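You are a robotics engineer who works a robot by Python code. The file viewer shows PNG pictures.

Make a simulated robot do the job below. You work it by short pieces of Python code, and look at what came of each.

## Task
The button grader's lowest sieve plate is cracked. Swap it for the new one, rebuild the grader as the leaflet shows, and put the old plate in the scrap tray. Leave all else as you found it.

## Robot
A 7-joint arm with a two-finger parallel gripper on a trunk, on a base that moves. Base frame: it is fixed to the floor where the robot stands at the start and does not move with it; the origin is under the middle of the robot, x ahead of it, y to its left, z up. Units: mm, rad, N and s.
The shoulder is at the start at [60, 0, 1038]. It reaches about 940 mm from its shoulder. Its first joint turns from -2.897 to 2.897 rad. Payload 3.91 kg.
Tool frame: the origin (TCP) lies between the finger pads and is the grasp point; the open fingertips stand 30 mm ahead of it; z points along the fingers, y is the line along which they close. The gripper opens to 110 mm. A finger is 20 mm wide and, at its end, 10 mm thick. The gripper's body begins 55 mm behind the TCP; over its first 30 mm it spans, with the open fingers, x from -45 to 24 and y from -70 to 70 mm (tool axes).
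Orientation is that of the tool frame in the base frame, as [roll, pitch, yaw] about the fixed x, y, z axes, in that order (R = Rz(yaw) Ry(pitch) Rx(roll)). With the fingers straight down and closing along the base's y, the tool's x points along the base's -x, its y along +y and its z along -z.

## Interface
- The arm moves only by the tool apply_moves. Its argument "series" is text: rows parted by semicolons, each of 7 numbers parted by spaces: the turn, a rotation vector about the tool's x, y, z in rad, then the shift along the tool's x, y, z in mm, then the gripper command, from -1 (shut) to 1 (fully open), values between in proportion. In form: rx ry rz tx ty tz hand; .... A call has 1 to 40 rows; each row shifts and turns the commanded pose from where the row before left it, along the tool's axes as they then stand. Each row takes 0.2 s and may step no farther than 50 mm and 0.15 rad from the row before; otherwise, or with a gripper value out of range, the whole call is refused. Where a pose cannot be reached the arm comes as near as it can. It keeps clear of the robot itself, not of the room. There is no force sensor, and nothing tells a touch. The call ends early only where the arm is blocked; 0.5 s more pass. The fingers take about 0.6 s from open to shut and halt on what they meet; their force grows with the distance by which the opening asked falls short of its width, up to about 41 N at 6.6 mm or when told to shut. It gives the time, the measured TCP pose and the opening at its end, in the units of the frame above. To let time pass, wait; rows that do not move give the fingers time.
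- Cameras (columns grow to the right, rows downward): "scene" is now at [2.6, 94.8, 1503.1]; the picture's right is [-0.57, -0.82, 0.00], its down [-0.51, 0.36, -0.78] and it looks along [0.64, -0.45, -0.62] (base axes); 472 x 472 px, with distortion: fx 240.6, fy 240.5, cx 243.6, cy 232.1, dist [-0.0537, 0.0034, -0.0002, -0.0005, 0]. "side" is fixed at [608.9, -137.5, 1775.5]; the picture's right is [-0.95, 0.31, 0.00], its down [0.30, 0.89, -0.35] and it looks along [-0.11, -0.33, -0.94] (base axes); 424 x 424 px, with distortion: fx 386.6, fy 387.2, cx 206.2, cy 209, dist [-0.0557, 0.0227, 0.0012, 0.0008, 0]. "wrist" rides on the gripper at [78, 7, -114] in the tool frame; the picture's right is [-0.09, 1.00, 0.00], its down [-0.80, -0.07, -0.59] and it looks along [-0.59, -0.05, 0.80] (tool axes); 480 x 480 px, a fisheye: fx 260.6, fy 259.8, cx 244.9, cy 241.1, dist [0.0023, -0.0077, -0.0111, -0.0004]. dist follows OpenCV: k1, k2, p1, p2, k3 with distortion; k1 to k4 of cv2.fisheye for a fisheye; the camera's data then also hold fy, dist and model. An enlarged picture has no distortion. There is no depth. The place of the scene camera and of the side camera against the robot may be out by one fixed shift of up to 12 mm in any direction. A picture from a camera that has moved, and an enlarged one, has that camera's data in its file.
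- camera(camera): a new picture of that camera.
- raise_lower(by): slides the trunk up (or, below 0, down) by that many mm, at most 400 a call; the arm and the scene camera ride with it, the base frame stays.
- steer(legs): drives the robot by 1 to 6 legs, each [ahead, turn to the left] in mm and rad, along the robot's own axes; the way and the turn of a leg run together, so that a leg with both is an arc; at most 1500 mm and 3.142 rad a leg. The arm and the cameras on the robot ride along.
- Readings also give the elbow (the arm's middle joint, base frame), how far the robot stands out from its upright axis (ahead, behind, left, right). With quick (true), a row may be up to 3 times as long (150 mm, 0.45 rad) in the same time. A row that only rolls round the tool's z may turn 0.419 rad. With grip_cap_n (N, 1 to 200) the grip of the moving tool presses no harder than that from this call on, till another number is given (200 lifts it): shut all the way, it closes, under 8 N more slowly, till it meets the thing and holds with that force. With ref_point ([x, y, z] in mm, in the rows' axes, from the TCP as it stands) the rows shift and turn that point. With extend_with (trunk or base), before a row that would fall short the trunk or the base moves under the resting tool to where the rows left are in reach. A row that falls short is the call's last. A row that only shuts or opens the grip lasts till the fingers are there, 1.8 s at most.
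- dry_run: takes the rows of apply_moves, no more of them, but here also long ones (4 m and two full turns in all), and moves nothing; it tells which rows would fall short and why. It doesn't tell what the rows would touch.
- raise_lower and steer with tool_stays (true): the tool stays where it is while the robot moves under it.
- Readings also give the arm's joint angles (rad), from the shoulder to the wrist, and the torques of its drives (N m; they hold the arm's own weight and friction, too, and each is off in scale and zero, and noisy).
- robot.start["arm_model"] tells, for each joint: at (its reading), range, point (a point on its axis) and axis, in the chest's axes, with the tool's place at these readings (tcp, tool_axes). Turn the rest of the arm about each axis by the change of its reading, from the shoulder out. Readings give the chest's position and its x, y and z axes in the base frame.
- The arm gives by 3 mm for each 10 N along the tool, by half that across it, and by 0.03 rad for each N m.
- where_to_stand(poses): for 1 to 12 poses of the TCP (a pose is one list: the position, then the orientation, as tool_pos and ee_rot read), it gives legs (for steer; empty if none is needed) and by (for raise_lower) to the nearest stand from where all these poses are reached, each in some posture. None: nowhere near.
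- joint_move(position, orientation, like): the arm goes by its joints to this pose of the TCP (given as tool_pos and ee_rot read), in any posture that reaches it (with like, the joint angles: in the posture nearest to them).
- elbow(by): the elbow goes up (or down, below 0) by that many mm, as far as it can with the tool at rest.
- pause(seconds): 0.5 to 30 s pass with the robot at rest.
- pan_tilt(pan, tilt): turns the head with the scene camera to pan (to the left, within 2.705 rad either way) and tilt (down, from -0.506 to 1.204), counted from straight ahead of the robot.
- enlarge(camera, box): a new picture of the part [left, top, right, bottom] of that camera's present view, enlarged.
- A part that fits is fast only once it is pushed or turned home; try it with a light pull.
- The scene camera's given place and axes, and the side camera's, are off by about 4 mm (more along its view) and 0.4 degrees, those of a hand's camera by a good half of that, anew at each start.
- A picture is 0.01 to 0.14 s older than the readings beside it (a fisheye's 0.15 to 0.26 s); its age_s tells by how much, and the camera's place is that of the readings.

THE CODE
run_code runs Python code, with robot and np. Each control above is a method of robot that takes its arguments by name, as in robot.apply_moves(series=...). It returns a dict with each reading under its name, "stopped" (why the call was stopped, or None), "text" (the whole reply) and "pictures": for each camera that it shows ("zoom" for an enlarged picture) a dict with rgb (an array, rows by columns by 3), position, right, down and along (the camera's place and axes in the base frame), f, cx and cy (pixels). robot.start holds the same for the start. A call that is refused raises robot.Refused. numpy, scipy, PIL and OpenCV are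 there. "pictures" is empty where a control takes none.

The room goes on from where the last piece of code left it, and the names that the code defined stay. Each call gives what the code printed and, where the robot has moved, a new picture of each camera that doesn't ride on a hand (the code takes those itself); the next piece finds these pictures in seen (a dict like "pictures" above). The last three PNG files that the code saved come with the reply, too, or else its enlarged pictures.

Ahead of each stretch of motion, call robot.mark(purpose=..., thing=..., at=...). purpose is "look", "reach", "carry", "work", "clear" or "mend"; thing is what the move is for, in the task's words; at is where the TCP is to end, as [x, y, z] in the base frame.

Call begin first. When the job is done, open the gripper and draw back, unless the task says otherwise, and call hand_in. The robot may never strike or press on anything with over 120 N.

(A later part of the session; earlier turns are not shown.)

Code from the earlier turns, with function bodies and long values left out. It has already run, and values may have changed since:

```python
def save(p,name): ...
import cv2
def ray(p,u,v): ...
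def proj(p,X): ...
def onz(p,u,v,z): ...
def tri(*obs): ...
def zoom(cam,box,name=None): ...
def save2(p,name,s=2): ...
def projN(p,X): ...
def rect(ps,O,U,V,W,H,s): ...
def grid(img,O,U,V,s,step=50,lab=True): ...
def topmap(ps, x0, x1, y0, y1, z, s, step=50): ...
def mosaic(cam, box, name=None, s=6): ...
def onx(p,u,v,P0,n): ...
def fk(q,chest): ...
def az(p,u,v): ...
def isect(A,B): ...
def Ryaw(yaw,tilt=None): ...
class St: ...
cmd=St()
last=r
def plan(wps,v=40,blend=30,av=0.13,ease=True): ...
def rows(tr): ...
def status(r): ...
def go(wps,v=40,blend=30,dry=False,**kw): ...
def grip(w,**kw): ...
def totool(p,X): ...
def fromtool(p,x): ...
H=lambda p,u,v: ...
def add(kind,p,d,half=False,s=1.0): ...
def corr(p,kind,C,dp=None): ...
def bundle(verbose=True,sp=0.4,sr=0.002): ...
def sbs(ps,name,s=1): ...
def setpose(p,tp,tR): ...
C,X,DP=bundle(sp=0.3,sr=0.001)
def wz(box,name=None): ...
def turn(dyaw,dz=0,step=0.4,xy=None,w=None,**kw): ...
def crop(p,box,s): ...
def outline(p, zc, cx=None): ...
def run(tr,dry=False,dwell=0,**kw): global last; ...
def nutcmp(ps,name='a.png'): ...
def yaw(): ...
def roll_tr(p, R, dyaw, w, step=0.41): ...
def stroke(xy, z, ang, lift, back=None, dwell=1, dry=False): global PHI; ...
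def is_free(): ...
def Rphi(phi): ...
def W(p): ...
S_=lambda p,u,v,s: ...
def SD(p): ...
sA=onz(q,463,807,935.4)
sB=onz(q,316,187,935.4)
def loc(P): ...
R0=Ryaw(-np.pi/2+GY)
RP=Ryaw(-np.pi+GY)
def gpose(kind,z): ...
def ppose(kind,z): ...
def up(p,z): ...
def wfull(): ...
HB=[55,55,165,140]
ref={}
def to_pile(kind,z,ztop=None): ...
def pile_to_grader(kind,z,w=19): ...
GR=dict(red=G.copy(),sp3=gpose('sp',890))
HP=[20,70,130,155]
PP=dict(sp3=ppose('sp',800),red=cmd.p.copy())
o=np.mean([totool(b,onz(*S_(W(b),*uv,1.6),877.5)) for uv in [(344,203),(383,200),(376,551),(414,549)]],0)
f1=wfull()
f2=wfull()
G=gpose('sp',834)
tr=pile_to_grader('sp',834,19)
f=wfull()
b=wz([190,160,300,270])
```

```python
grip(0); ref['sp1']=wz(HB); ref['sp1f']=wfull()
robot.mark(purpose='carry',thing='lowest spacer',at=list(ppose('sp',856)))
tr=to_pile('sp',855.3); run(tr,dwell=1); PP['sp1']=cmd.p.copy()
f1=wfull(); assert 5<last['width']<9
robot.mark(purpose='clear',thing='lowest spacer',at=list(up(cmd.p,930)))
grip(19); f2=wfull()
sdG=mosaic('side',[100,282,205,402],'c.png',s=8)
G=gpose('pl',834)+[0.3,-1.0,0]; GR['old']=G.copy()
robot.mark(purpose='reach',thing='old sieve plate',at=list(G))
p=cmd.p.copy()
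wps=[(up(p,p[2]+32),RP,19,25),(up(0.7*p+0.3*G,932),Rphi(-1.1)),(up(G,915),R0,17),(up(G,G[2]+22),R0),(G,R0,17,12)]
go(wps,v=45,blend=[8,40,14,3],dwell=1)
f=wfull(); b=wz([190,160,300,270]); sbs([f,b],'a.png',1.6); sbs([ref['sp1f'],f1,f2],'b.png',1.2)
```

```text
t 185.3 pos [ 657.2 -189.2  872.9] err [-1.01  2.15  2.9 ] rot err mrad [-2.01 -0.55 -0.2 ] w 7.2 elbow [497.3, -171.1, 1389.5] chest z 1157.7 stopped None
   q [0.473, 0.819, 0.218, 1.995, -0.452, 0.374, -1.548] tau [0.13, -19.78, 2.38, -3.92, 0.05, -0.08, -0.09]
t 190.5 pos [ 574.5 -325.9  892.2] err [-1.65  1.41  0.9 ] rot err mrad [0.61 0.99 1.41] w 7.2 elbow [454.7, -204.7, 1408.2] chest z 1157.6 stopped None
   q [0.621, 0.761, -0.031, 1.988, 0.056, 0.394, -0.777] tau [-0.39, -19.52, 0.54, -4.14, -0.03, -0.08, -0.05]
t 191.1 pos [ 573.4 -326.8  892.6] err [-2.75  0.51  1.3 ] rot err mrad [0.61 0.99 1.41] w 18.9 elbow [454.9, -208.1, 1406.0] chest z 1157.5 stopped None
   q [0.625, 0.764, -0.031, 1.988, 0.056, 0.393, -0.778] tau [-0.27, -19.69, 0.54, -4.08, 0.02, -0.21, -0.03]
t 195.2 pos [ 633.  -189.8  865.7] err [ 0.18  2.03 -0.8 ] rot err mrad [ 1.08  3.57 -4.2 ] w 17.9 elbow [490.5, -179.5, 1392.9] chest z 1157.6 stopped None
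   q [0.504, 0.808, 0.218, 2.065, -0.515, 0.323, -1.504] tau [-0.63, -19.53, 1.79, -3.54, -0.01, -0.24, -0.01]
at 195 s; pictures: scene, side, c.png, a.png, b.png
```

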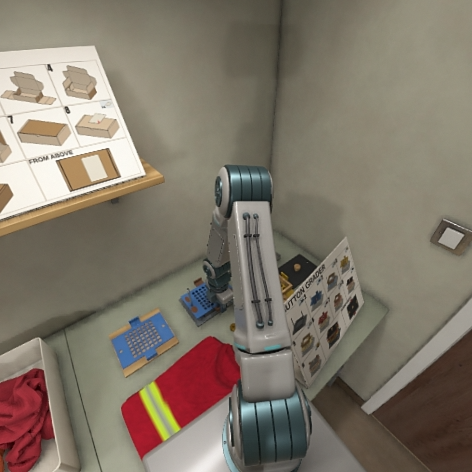

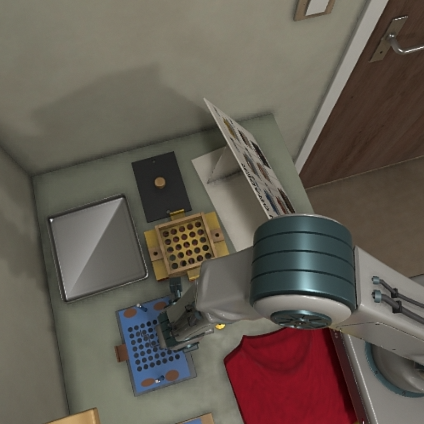

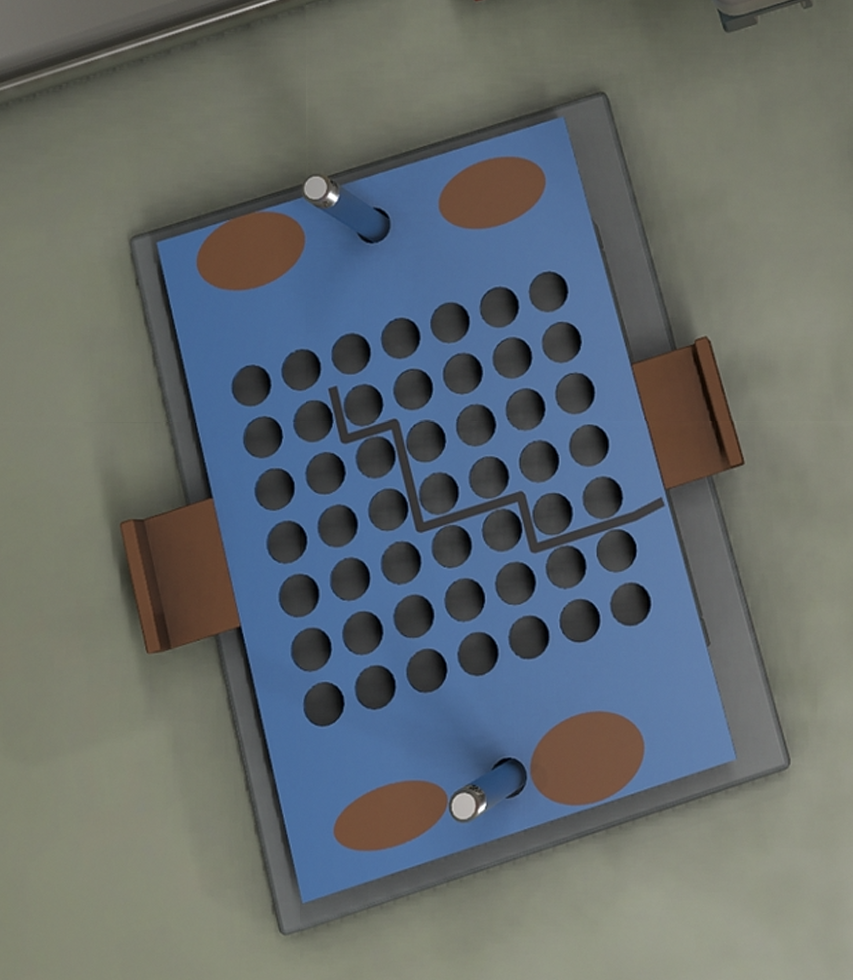

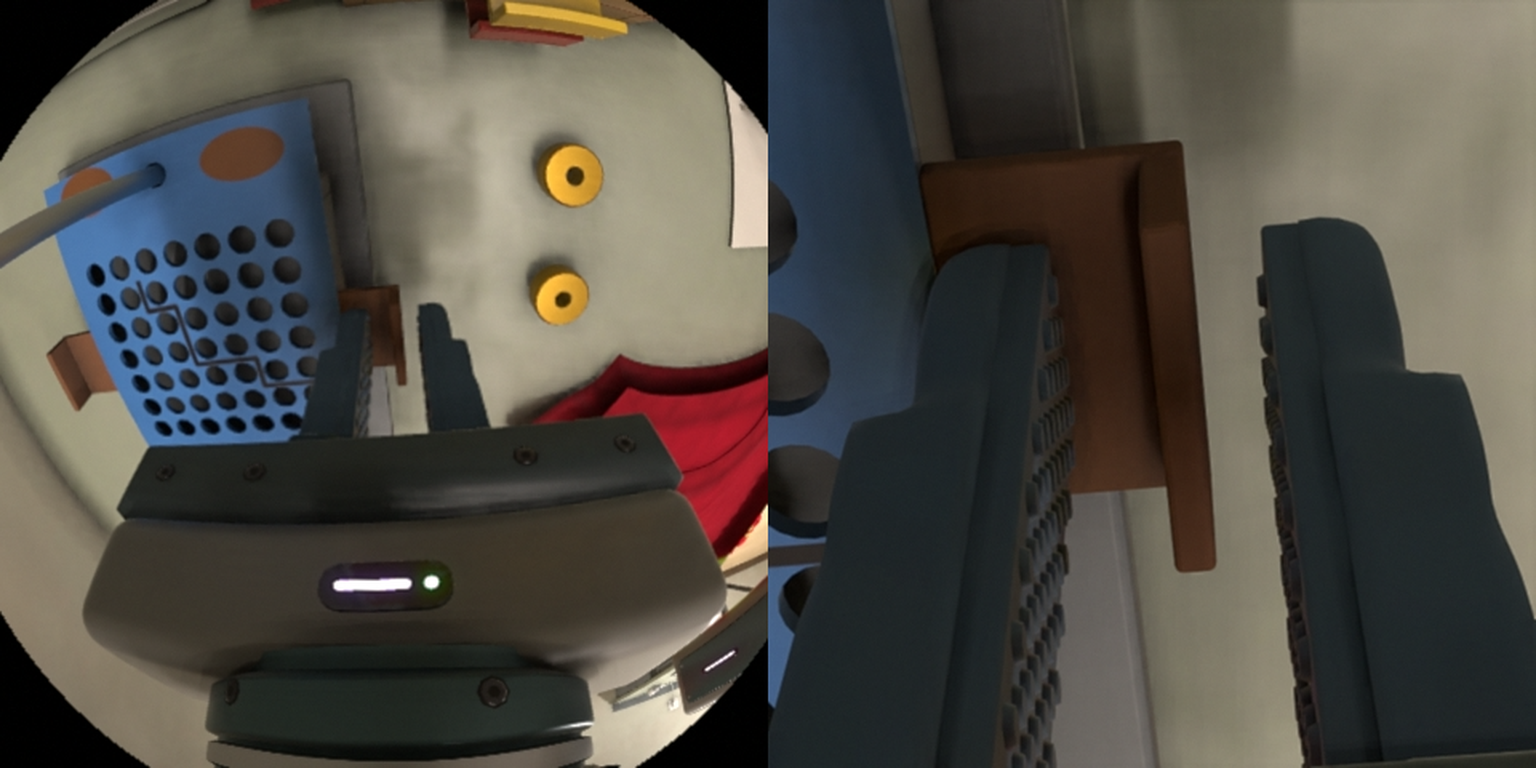

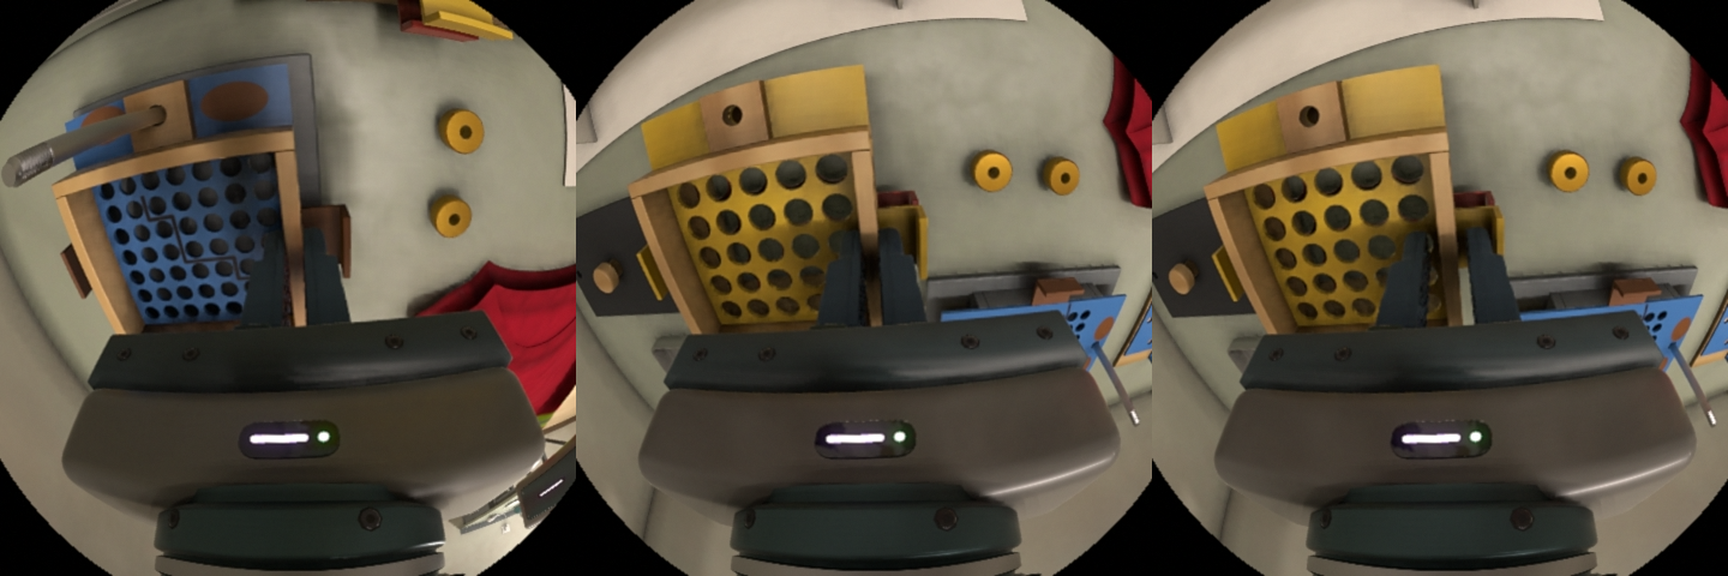

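```python
o=np.mean([totool(b,onz(*S_(W(b),*uv,1.6),849.5)) for uv in [(376,226),(420,223),(408,572),(448,569)]],0); print(o)
sdT=mosaic('side',[38,185,160,310],s=6)
im=topmap([SD(sdT)],660,930,-610,-330,818,3,step=20); save(dict(rgb=im),'a.png')
scM=mosaic('scene',[105,300,185,380],s=10)
scG=mosaic('scene',[175,258,245,330],s=10)
def SC(p): return corr(p,'scene',C)
save(dict(rgb=topmap([SC(scM)],620,850,-30,190,812,4,step=20)),'b.png')
save(scM,'c.png')
```

```text
[-0.58  1.54 17.  ]
at 195 s; pictures: a.png, b.png, c.png
```

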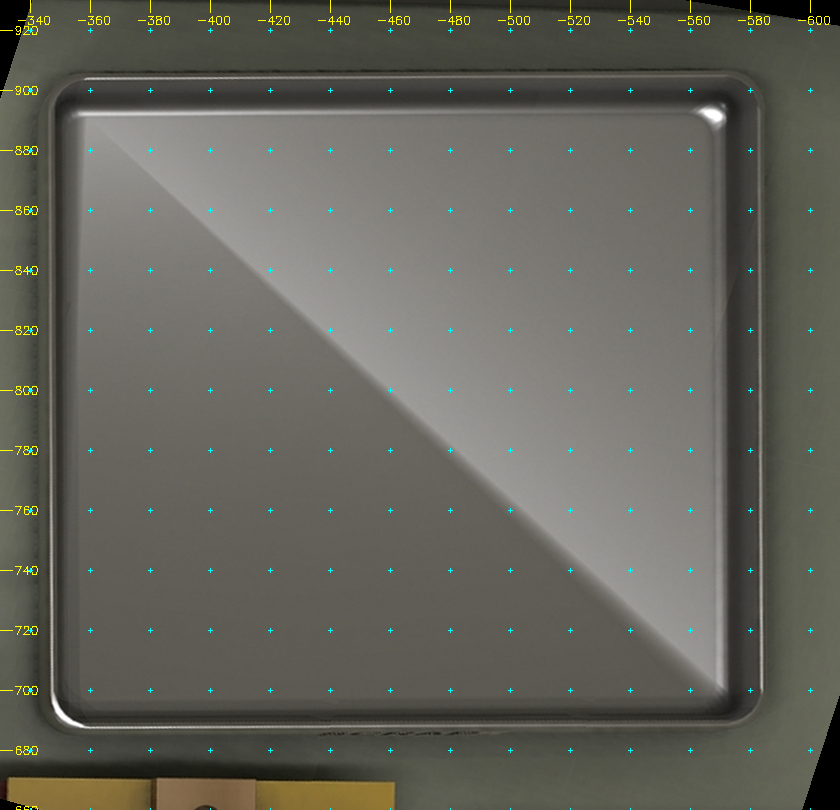

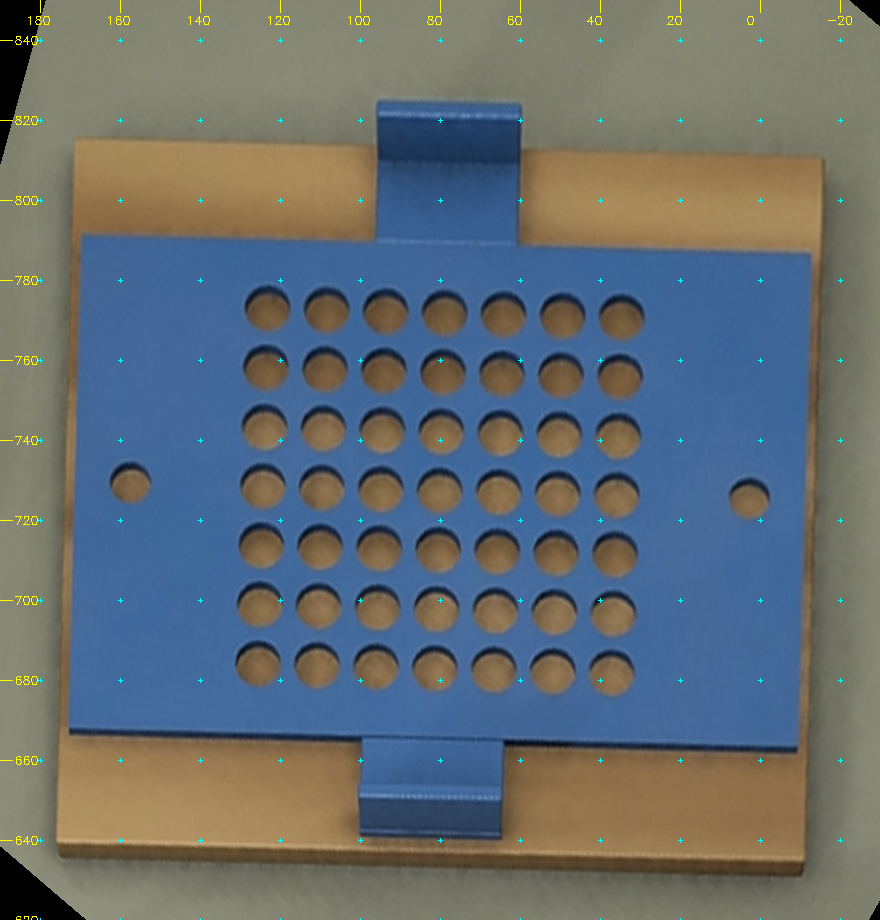

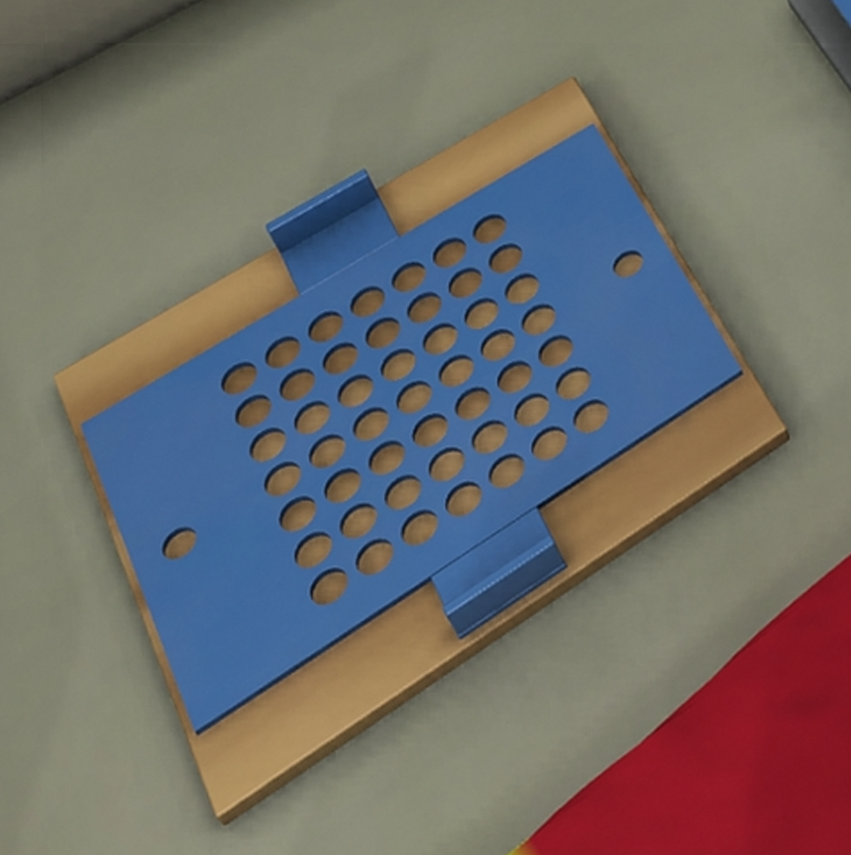

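```python
G=G+R0.apply([0,1.3,0]); GR['old']=G.copy()
run([(G,R0,12),(G,R0,0)])
ref['old']=wz(HP); ref['oldf']=wfull()
TRAY=np.array([716.6,-465,838.])
robot.mark(purpose='carry',thing='old sieve plate',at=list(TRAY))
RT=Ryaw(-np.pi/2)
wps=[(up(G,984),R0,0,18),([706,-440,980],RT),(up(TRAY,900),RT),(up(TRAY,852),RT),(TRAY+[0,0,3],RT,0,7)]
go(wps,v=42,blend=[7,45,25,3],dry=True)
go(wps,v=42,blend=[7,45,25,3],dwell=1)
f=wfull(); sbs([ref['oldf'],f],'a.png',1.8)
```

```text
t 195.6 pos [ 631.7 -190.7  865.3] err [ 0.18  1.11 -1.2 ] rot err mrad [0.03 1.59 4.8 ] w 3.2 elbow [490.4, -180.5, 1392.9] chest z 1157.6 stopped None
   q [0.504, 0.806, 0.216, 2.07, -0.518, 0.319, -1.51] tau [-0.44, -19.33, 1.94, -3.3, -0.03, -0.17, -0.04]
20 rows; every row is in reach
t 200.1 pos [ 713.7 -463.4  840.1] err [-2.9  1.6 -0.9] rot err mrad [ 4.   -0.59  0.8 ] w 3.2 elbow [473.6, -305.9, 1243.4] chest z 1157.5 stopped None
   q [0.827, 1.248, 0.339, 1.087, -0.419, 0.873, -2.107] tau [-0.09, -27.63, 3.44, -7.01, 0.02, -0.34, -0.04]
at 200 s; pictures: scene, side, a.png
```

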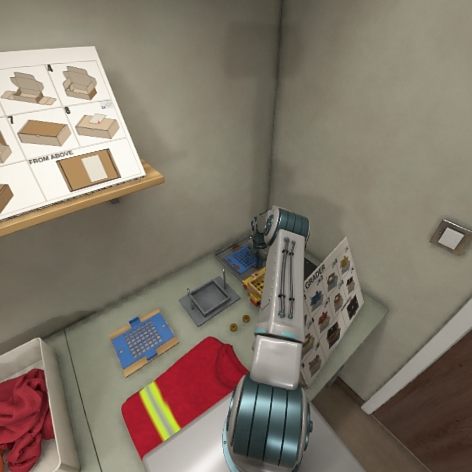

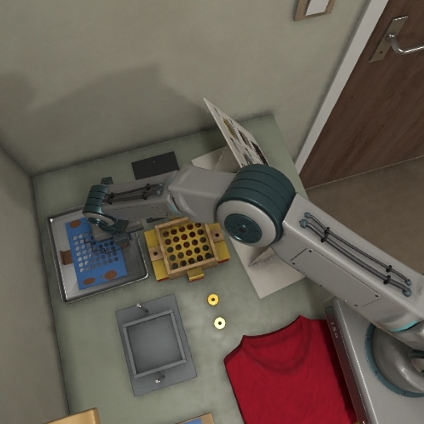

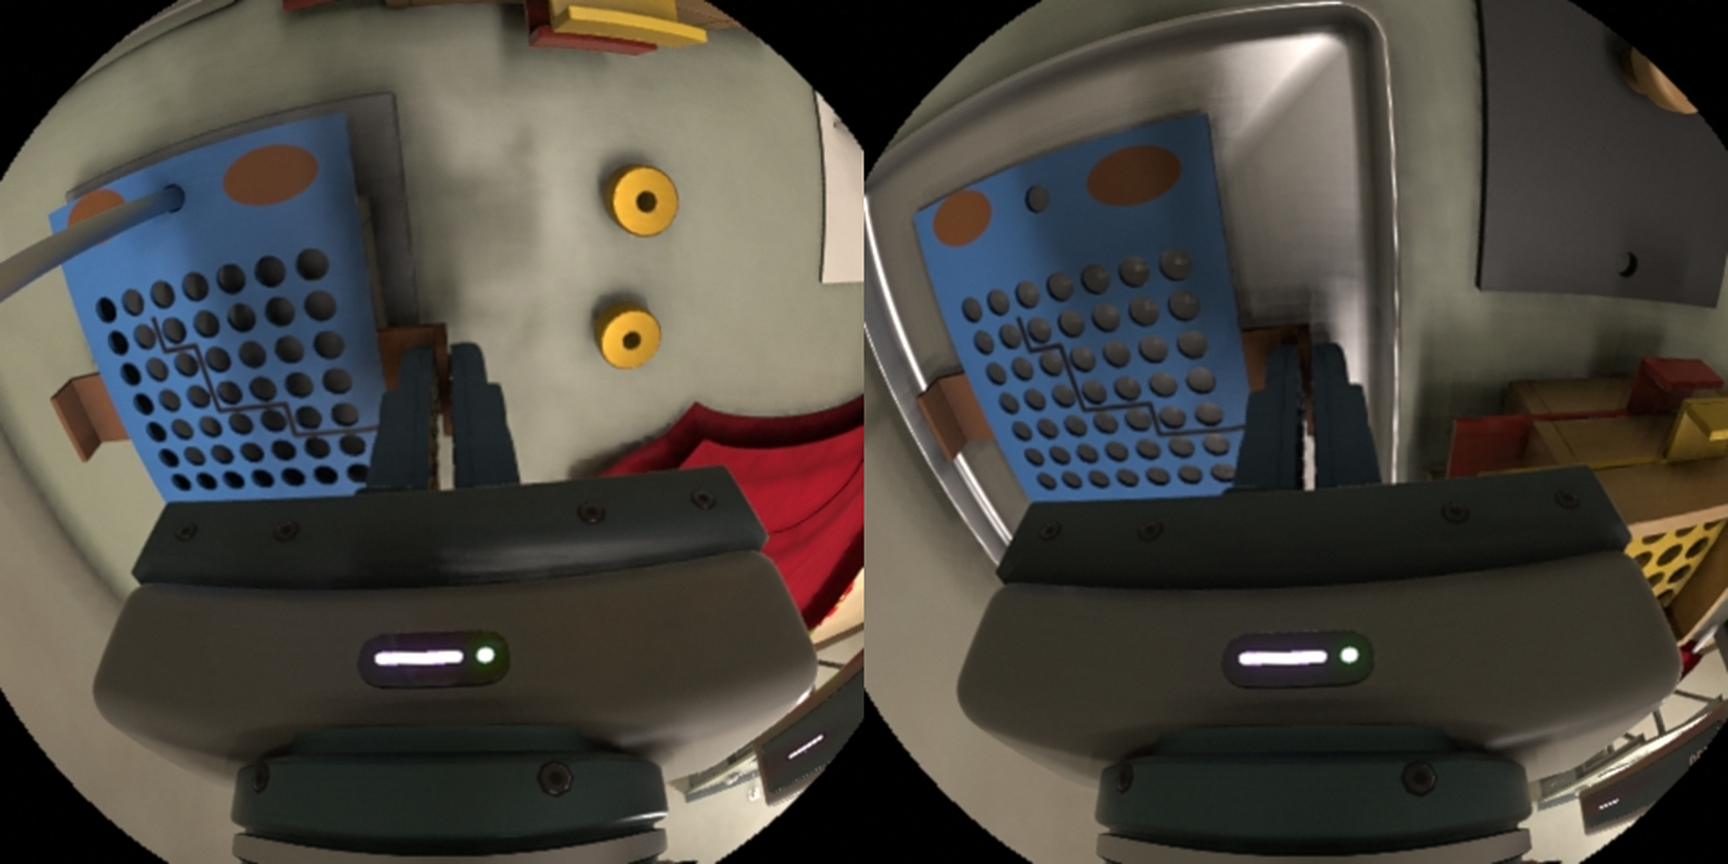

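```python
go([(TRAY+[0,0,0.3],)],v=5)
robot.mark(purpose='clear',thing='old sieve plate',at=list(up(cmd.p,900)))
grip(13); f2=wfull(); sbs([f,f2],'a.png',1.4)
sdN=zoom('side',[160,364,220,424],'b.png'); sdH=mosaic('side',[100,282,205,402],'c.png',s=8)
scM=mosaic('scene',[105,300,185,380],s=10); scH=mosaic('scene',[175,258,245,330],s=10)
```

```text
t 200.7 pos [ 715.5 -463.6  838.3] err [-1.1  1.4  0. ] rot err mrad [ 2.   -1.59  0.79] w 3.2 elbow [470.6, -303.5, 1244.6] chest z 1157.5 stopped None
   q [0.827, 1.25, 0.337, 1.087, -0.421, 0.866, -2.107] tau [-0.11, -26.46, 3.52, -7.25, 0.09, -0.05, -0.07]
t 201.2 pos [ 715.6 -463.8  838.1] err [-1.   1.2 -0.2] rot err mrad [ 2.   -1.59  0.79] w 13.1 elbow [472.3, -305.1, 1247.1] chest z 1157.5 stopped None
   q [0.827, 1.251, 0.337, 1.086, -0.421, 0.866, -2.107] tau [-0.01, -25.98, 3.41, -7.05, 0.09, -0.07, -0.06]
at 201 s; pictures: scene, side, a.png, b.png, c.png
```

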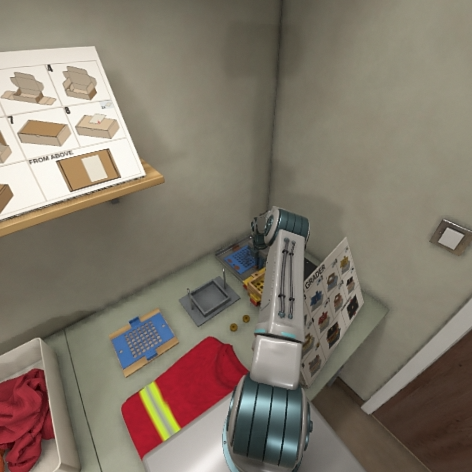

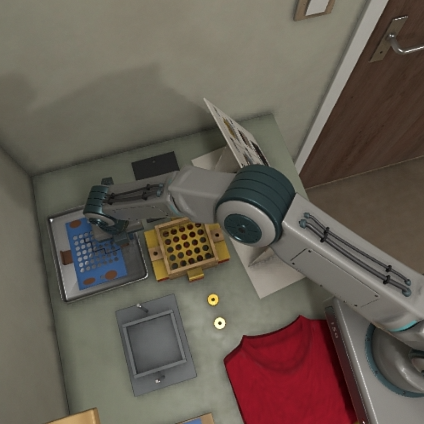

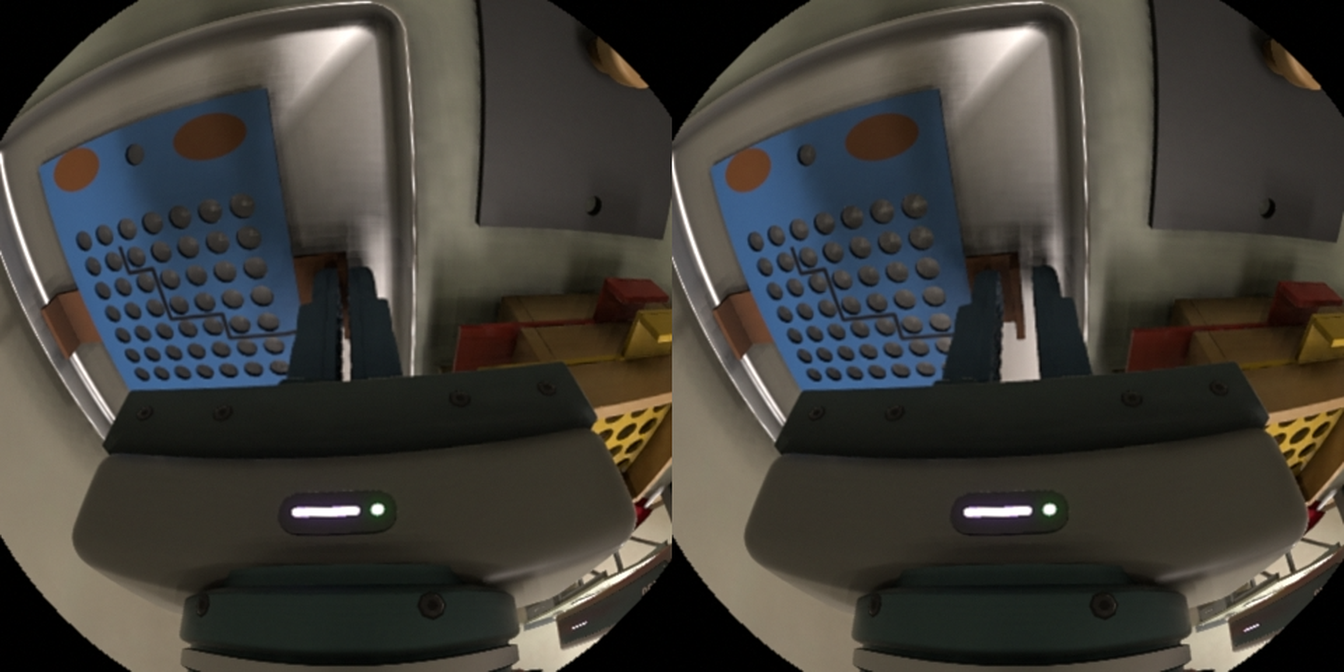

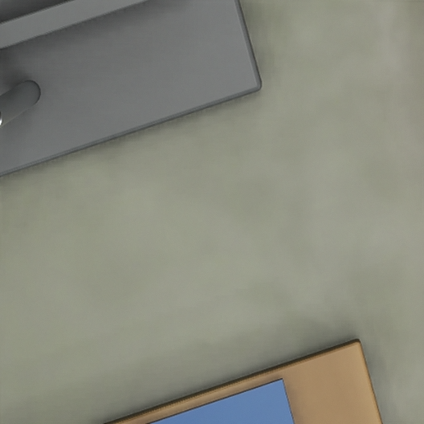

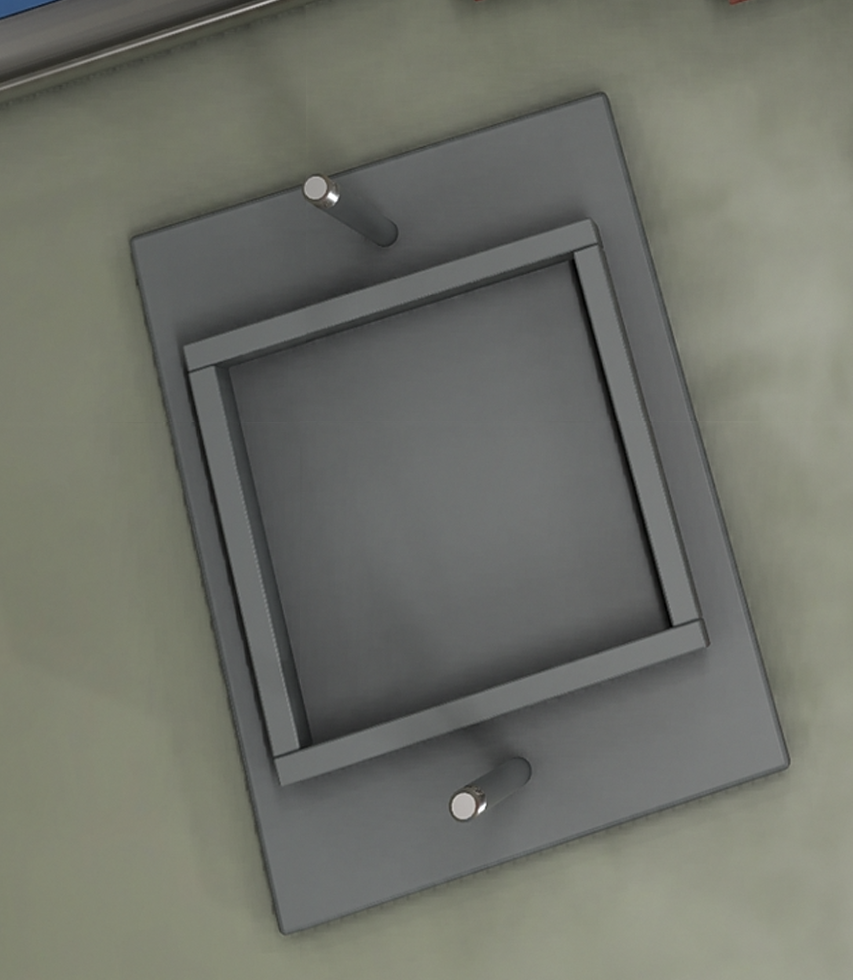

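```python
print('plate corner',tri((SD(sdN),283,378),(SC(scM),742,371)),'board',tri((SD(sdN),359,341),(SC(scM),787,431)))
zN=810
for n,uv in [('hA',(179,543)),('hB',(627,264)),('FR',(742,371)),('FL',(196,731))]: print(n,onz(SC(scM),*uv,zN))
print('side FR',onz(SD(sdN),283,378,zN))
hA=onz(SC(scM),179,543,zN);hB=onz(SC(scM),627,264,zN); NY=np.arctan2(hB[0]-hA[0],hA[1]-hB[1]); NC=(hA+hB)/2; print(NC,NY)
```

```text
plate corner (array([662.7 ,  -9.7 , 812.69]), [0.09, 0.09]) board (array([636.4 , -11.67, 808.16]), [0.02, 0.02])
hA [731.1  157.51 810.  ]
hB [727.19   2.48 810.  ]
FR [664.36  -9.92 810.  ]
FL [669.47 172.65 810.  ]
side FR [662.83  -9.41 810.  ]
[729.15  79.99 810.  ] -0.02520623188570342
at 201 s; pictures: none, as the robot has not moved
```

```python
NY=-0.025; RN=Ryaw(-np.pi/2+NY); NC=np.array([728.2,80.0]); NG=np.array([*(NC-83.4*np.array([np.cos(NY),np.sin(NY)])),844.])
robot.mark(purpose='reach',thing='new sieve plate',at=list(NG))
p=cmd.p.copy()
wps=[(up(p,870),RT,13,25),([700,-420,985],RT,18),([652,-20,975],RN),(up(NG,910),RN),(up(NG,868),RN,18,20)]
go(wps,v=48,blend=[8,55,50,20],dry=True)
go(wps,v=48,blend=[8,55,50,20],dwell=1)
n1=wfull(); n1b=wz([190,130,300,240]); n1h=wz([60,70,230,160]); sbs([n1,n1b],'a.png',1.8); save2(n1h,'b.png')
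```

```text
19 rows; every row is in reach
t 205.4 pos [644.1  84.4 867.5] err [-0.73  2.32 -0.5 ] rot err mrad [ 1.07  2.57 -2.2 ] w 17.3 elbow [534.9, 18.5, 1402.5] chest z 1157.5 stopped None
   q [-0.18, 0.787, 0.183, 2.114, -0.471, 0.281, -0.878] tau [-0.58, -19.32, 1.71, -3.12, 0.01, -0.18, -0.02]
at 205 s; pictures: scene, side, a.png, b.png
```

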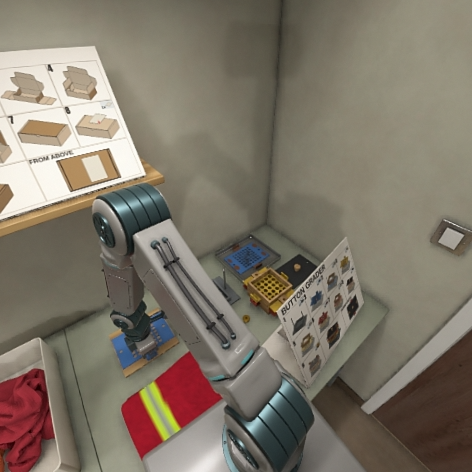

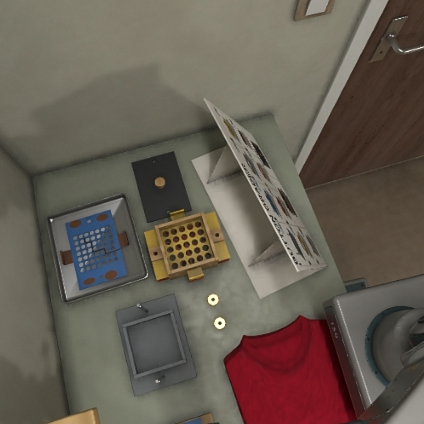

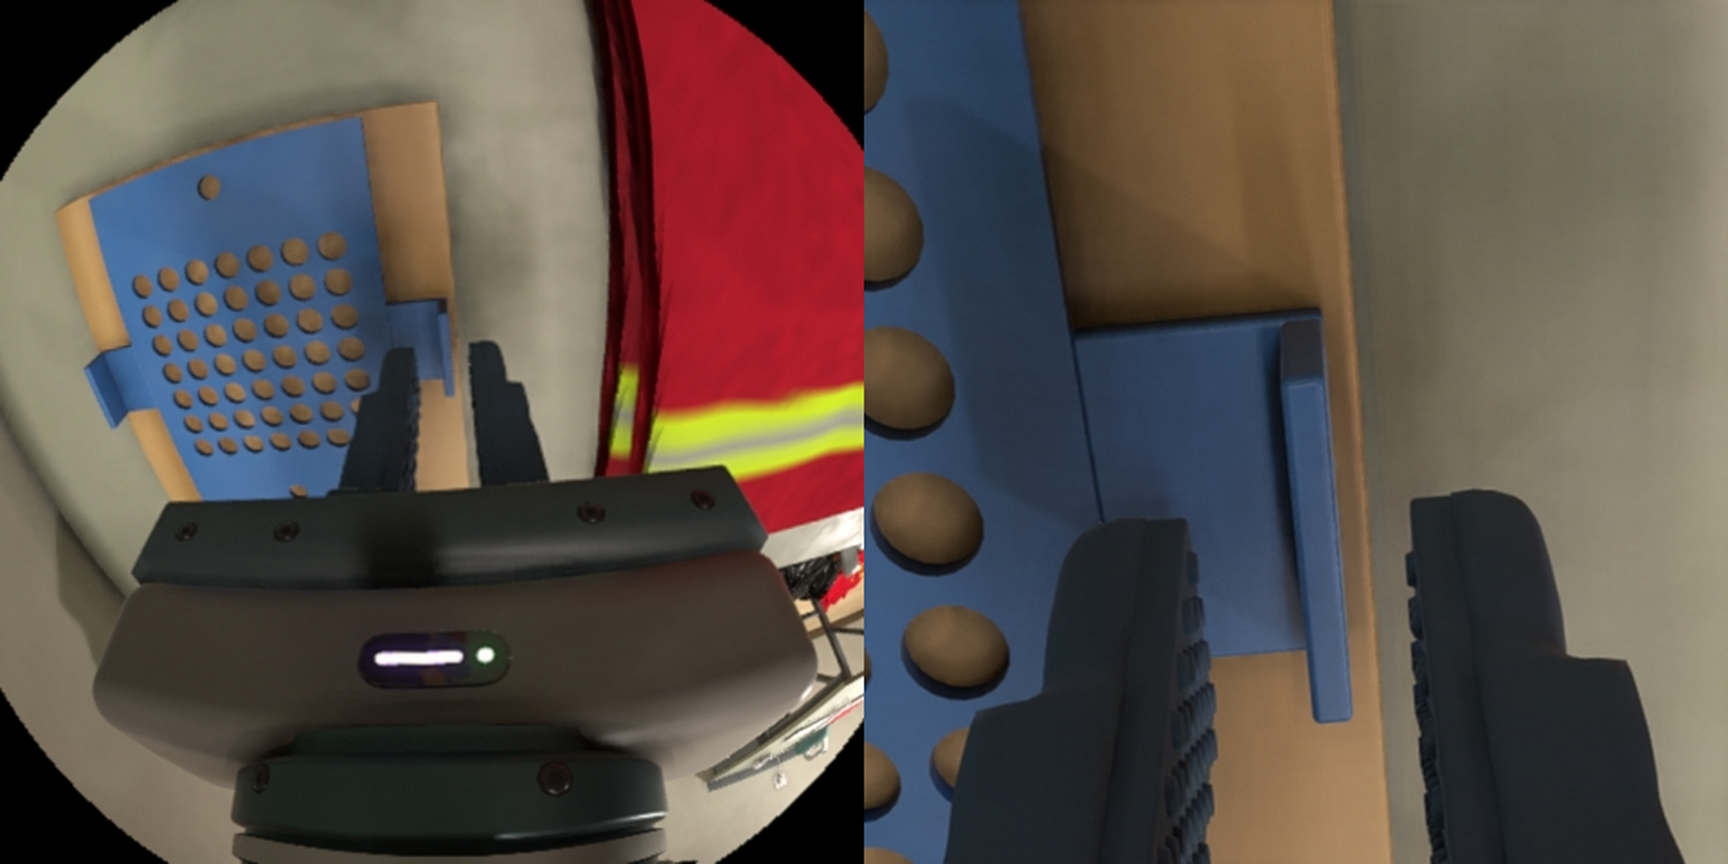

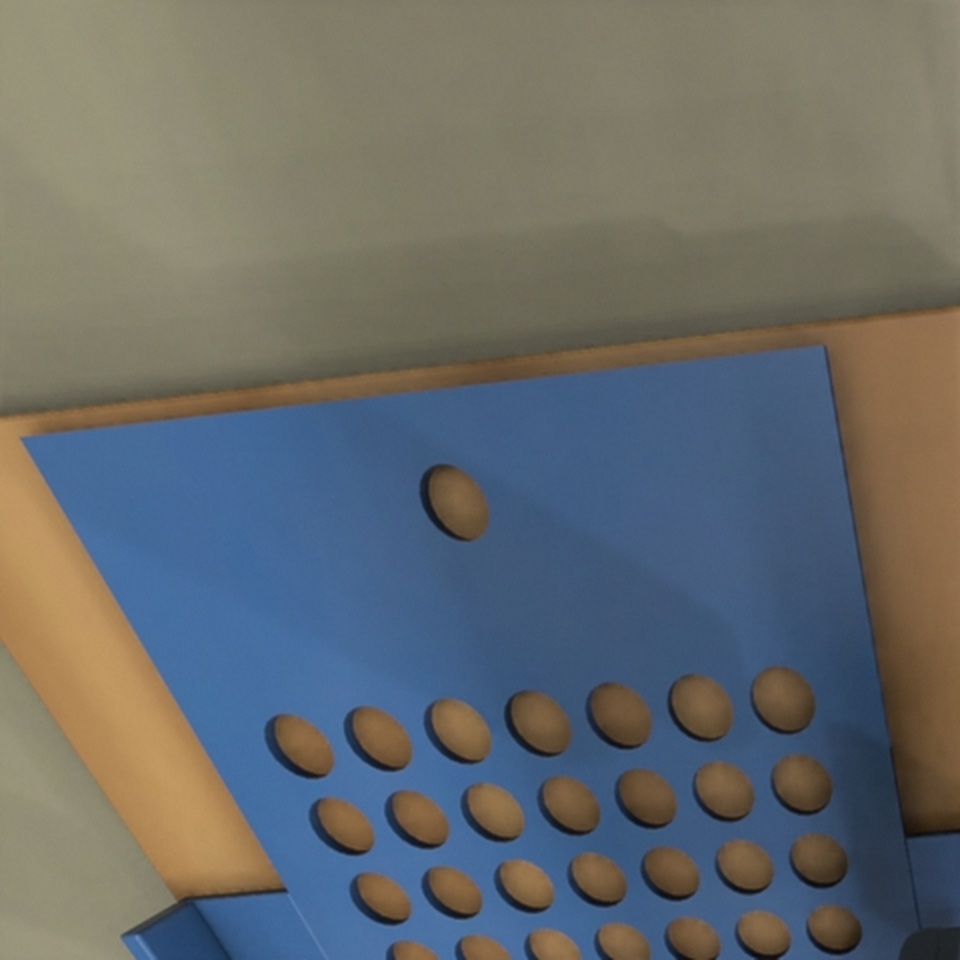

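```python
for z in (809,811,813):
    A=onz(*H(W(n1h),21,437),z);B=onz(*H(W(n1h),825,346),z); print(z,np.linalg.norm(A-B),np.arctan2(*(A-B)[1::-1]),totool(n1h,onz(*H(W(n1h),454,502),z)),
      np.mean([totool(n1b,onz(*S_(W(n1b),*uv,1.8),z+15.5)) for uv in [(1284-864,381),(1322-864,378),(1315-864,722),(1352-864,719)]],0))
q=W(ref['oldf']); A=onz(*S_(q,50,215,1.8),834);B=onz(*S_(q,347,114,1.8),834); print('old',np.linalg.norm(A-B),np.arctan2(*(A-B)[1::-1]),totool(ref['oldf'],onz(*S_(q,173,198,1.8),834)))
q=W(ref['redf']); A=onz(*S_(q,46,188,1.6),890);B=onz(*S_(q,306,99,1.6),890); print('red',np.linalg.norm(A-B),np.arctan2(*(A-B)[1::-1]),totool(ref['red'],onz(*S_(W(ref['red']),616,649,1.6),890)))
```

```text
809 124.01141826953273 -0.026656761872882014 [ 75.84 -83.02  59.  ] [-1.67  0.99 43.5 ]
811 122.57798807382743 -0.02665676187288202 [ 75.86 -81.99  57.  ] [-0.66  1.05 41.5 ]
813 121.14455787812213 -0.026656761872882045 [ 75.89 -80.97  55.  ] [ 0.35  1.11 39.5 ]
old 124.34820778780059 -0.021587496294101154 [ 76.29 -83.85  32.5 ]
red 122.08681256092353 -0.02160594048911769 [ 77.05 -83.48  32.5 ]
at 205 s; pictures: none, as the robot has not moved
```

```python
NG2=NG+RN.apply([-1.0,1.05,0]); NG2[2]=843.6
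go([(NG2,RN,16)],v=14)
grip(0)
n2=wz(HP); n2f=wfull(); assert 2<last['width']<5
G=gpose('pl',834)+[0,-0.7,0]
robot.mark(purpose='carry',thing='new sieve plate',at=list(G))
ZH=935.4+3+32.5+4
wps=[(up(NG2,870),RN,0,15),(up(NG2,985)+[-4,-20,0],RN),(up(G,988),R0),(up(G,ZH),R0,0,10)]
go(wps,v=40,blend=[5,45,8],dry=True)
go(wps,v=40,blend=[5,45,8],dwell=2)
HH=[65,80,130,135]
n3=wz(HP); n3h=wz(HH); n3f=wfull(); sbs([n2,n3],'a.png',1.5); save2(n3h,'b.png')
sdI=mosaic('side',[100,282,205,402],'c.png',s=8)
```

```text
t 206.6 pos [642.6  83.8 843.3] err [-1.2   0.69 -0.3 ] rot err mrad [ 1.09  3.57 -2.2 ] w 16.1 elbow [547.5, 23.8, 1382.0] chest z 1157.5 stopped None
   q [-0.211, 0.848, 0.147, 2.096, -0.485, 0.232, -0.86] tau [-0.48, -19.51, 1.53, -2.74, 0.01, -0.19, 0.0]
t 207.2 pos [642.8  83.8 843.3] err [-1.    0.69 -0.3 ] rot err mrad [ 1.09  3.57 -2.2 ] w 3.3 elbow [547.5, 23.8, 1382.0] chest z 1157.5 stopped None
   q [-0.211, 0.848, 0.147, 2.096, -0.485, 0.232, -0.86] tau [-0.91, -19.35, 1.41, -2.74, 0.03, -0.16, 0.01]
14 rows; every row is in reach
t 210.6 pos [ 630.8 -190.4  974.4] err [-1.72  1.13 -0.5 ] rot err mrad [-2.9   4.66 -3.21] w 3.3 elbow [421.4, -158.4, 1460.7] chest z 1157.5 stopped None
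   q [0.628, 0.564, 0.368, 2.094, -0.382, 0.548, -1.627] tau [-0.09, -17.7, 2.39, -5.48, 0.03, -0.33, -0.04]
at 211 s; pictures: scene, side, a.png, b.png, c.png
```

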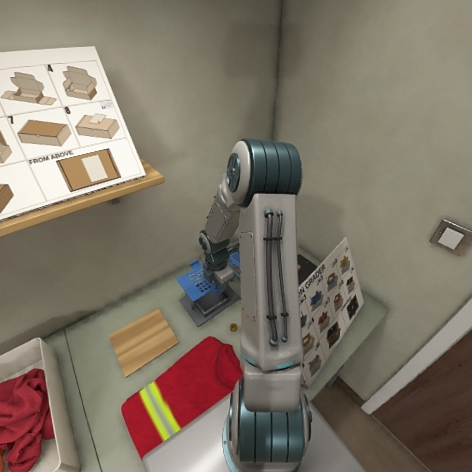

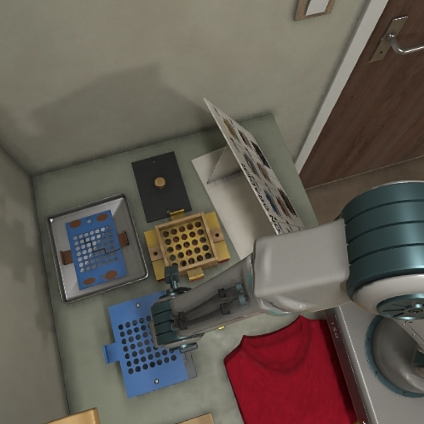

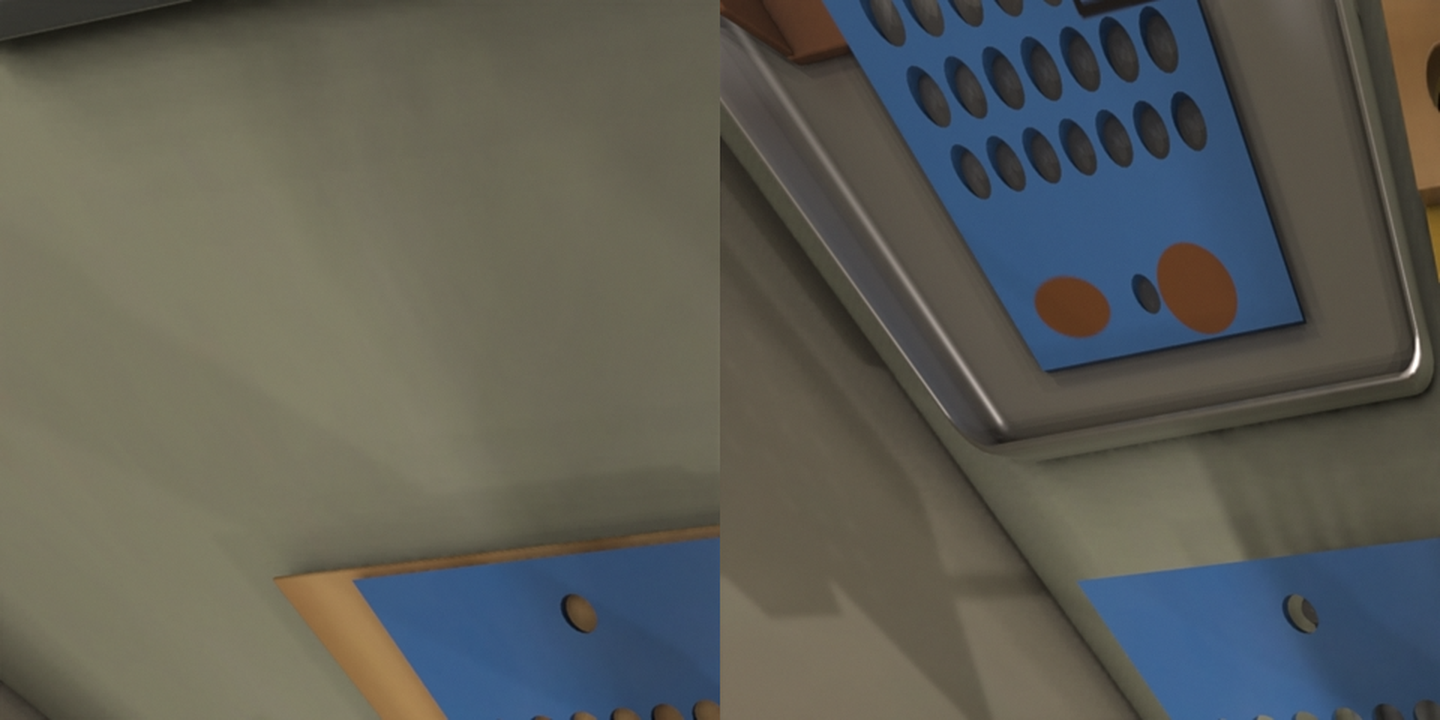

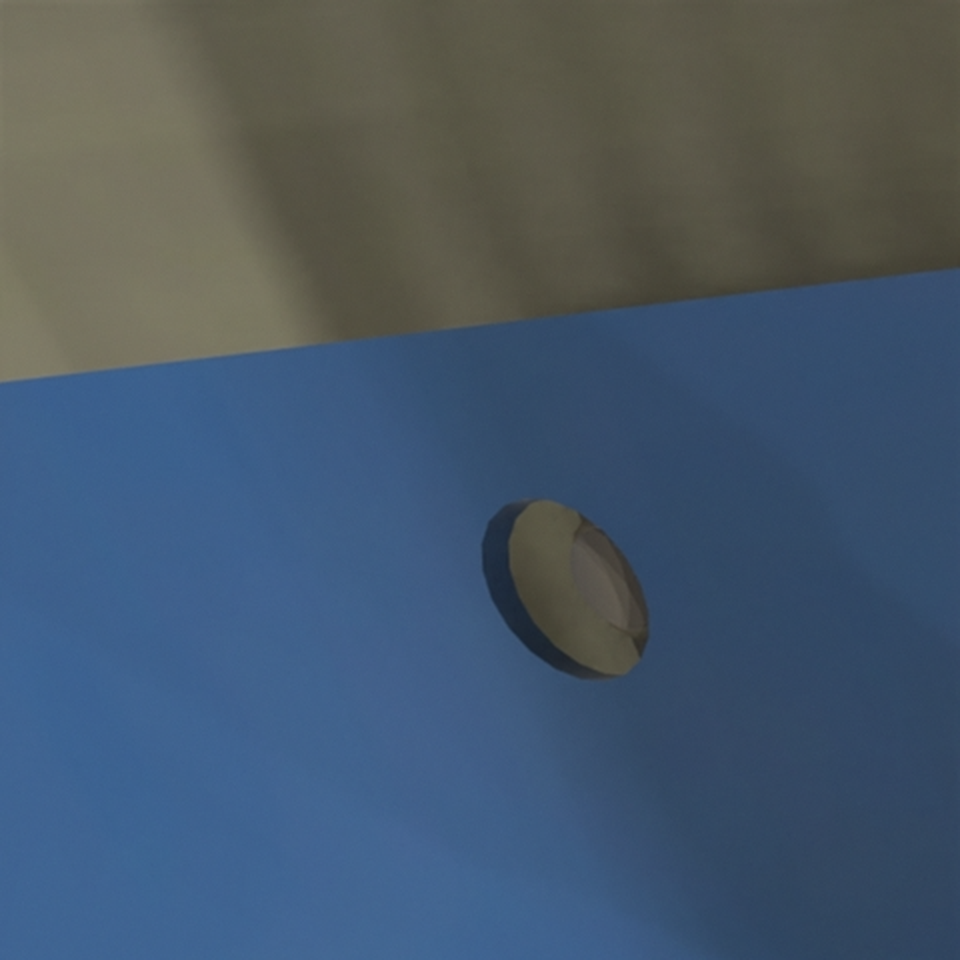

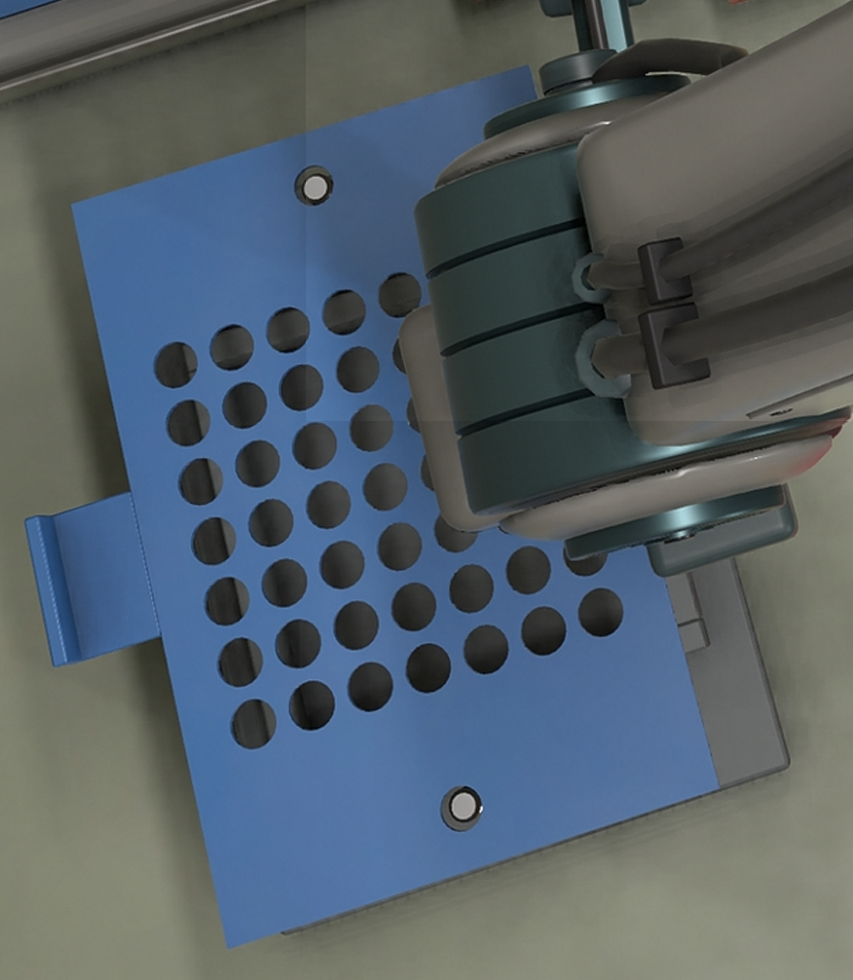

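```python
def findpost(q,P,z=935.4):
    s=20; im=rect([q],[P[0]+6,P[1]+6,z],[0,-1,0],[-1,0,0],12,12,s).astype(float)
    g=im.min(2); m=(g>0.5*(np.percentile(g,97)+np.percentile(g,40))).astype(np.uint8)
    m=cv2.morphologyEx(m,cv2.MORPH_OPEN,cv2.getStructuringElement(cv2.MORPH_ELLIPSE,(41,41)))
    ys,xs=np.nonzero(m); return np.array([P[0]+6-ys.mean()/s,P[1]+6-xs.mean()/s,z]),np.sqrt(m.sum()/np.pi)/s
POST=[findpost(SD(sdH),P)[0] for P in (sA,sB)]; print(POST,[findpost(SD(sdH),P)[1] for P in (sA,sB)])
def sidezoom(P):
    P0=robot.start['pictures']['side']; u,v=proj(SD(P0),P); u=int(np.clip(u-35,0,354)); v=int(np.clip(v-35,0,354))
    return SD(zoom('side',[u,v,u+70,v+70]))
def holeview(z,name='a.png',r=5.0,n=3):
    out=[]; s=25; h=12
    for P in POST:
        qs_=[sidezoom(P) for i in range(n)]
        im=np.mean([rect([q],[P[0]+h,P[1]+h,z],[0,-1,0],[-1,0,0],2*h,2*h,s) for q in qs_],0)
        im=(255*(im/255.)**0.75).astype(np.uint8); raw=im.copy()
        for a_ in np.arange(0,2*np.pi,np.pi/12): cv2.circle(im,(int(h*s+r*s*np.cos(a_)),int(h*s+r*s*np.sin(a_))),2,(0,255,0),-1)
        cv2.drawMarker(im,(h*s,h*s),(255,0,0),0,15,1); out.append(im)
    save(dict(rgb=np.hstack(out)),name)
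holeview(ZH-32.5)
```

```text
[array([ 717.54, -115.2 ,  935.4 ]), array([ 714.2 , -269.67,  935.4 ])] [np.float64(2.8877193844450773), np.float64(3.1494970754395655)]
at 211 s; pictures: a.png
```

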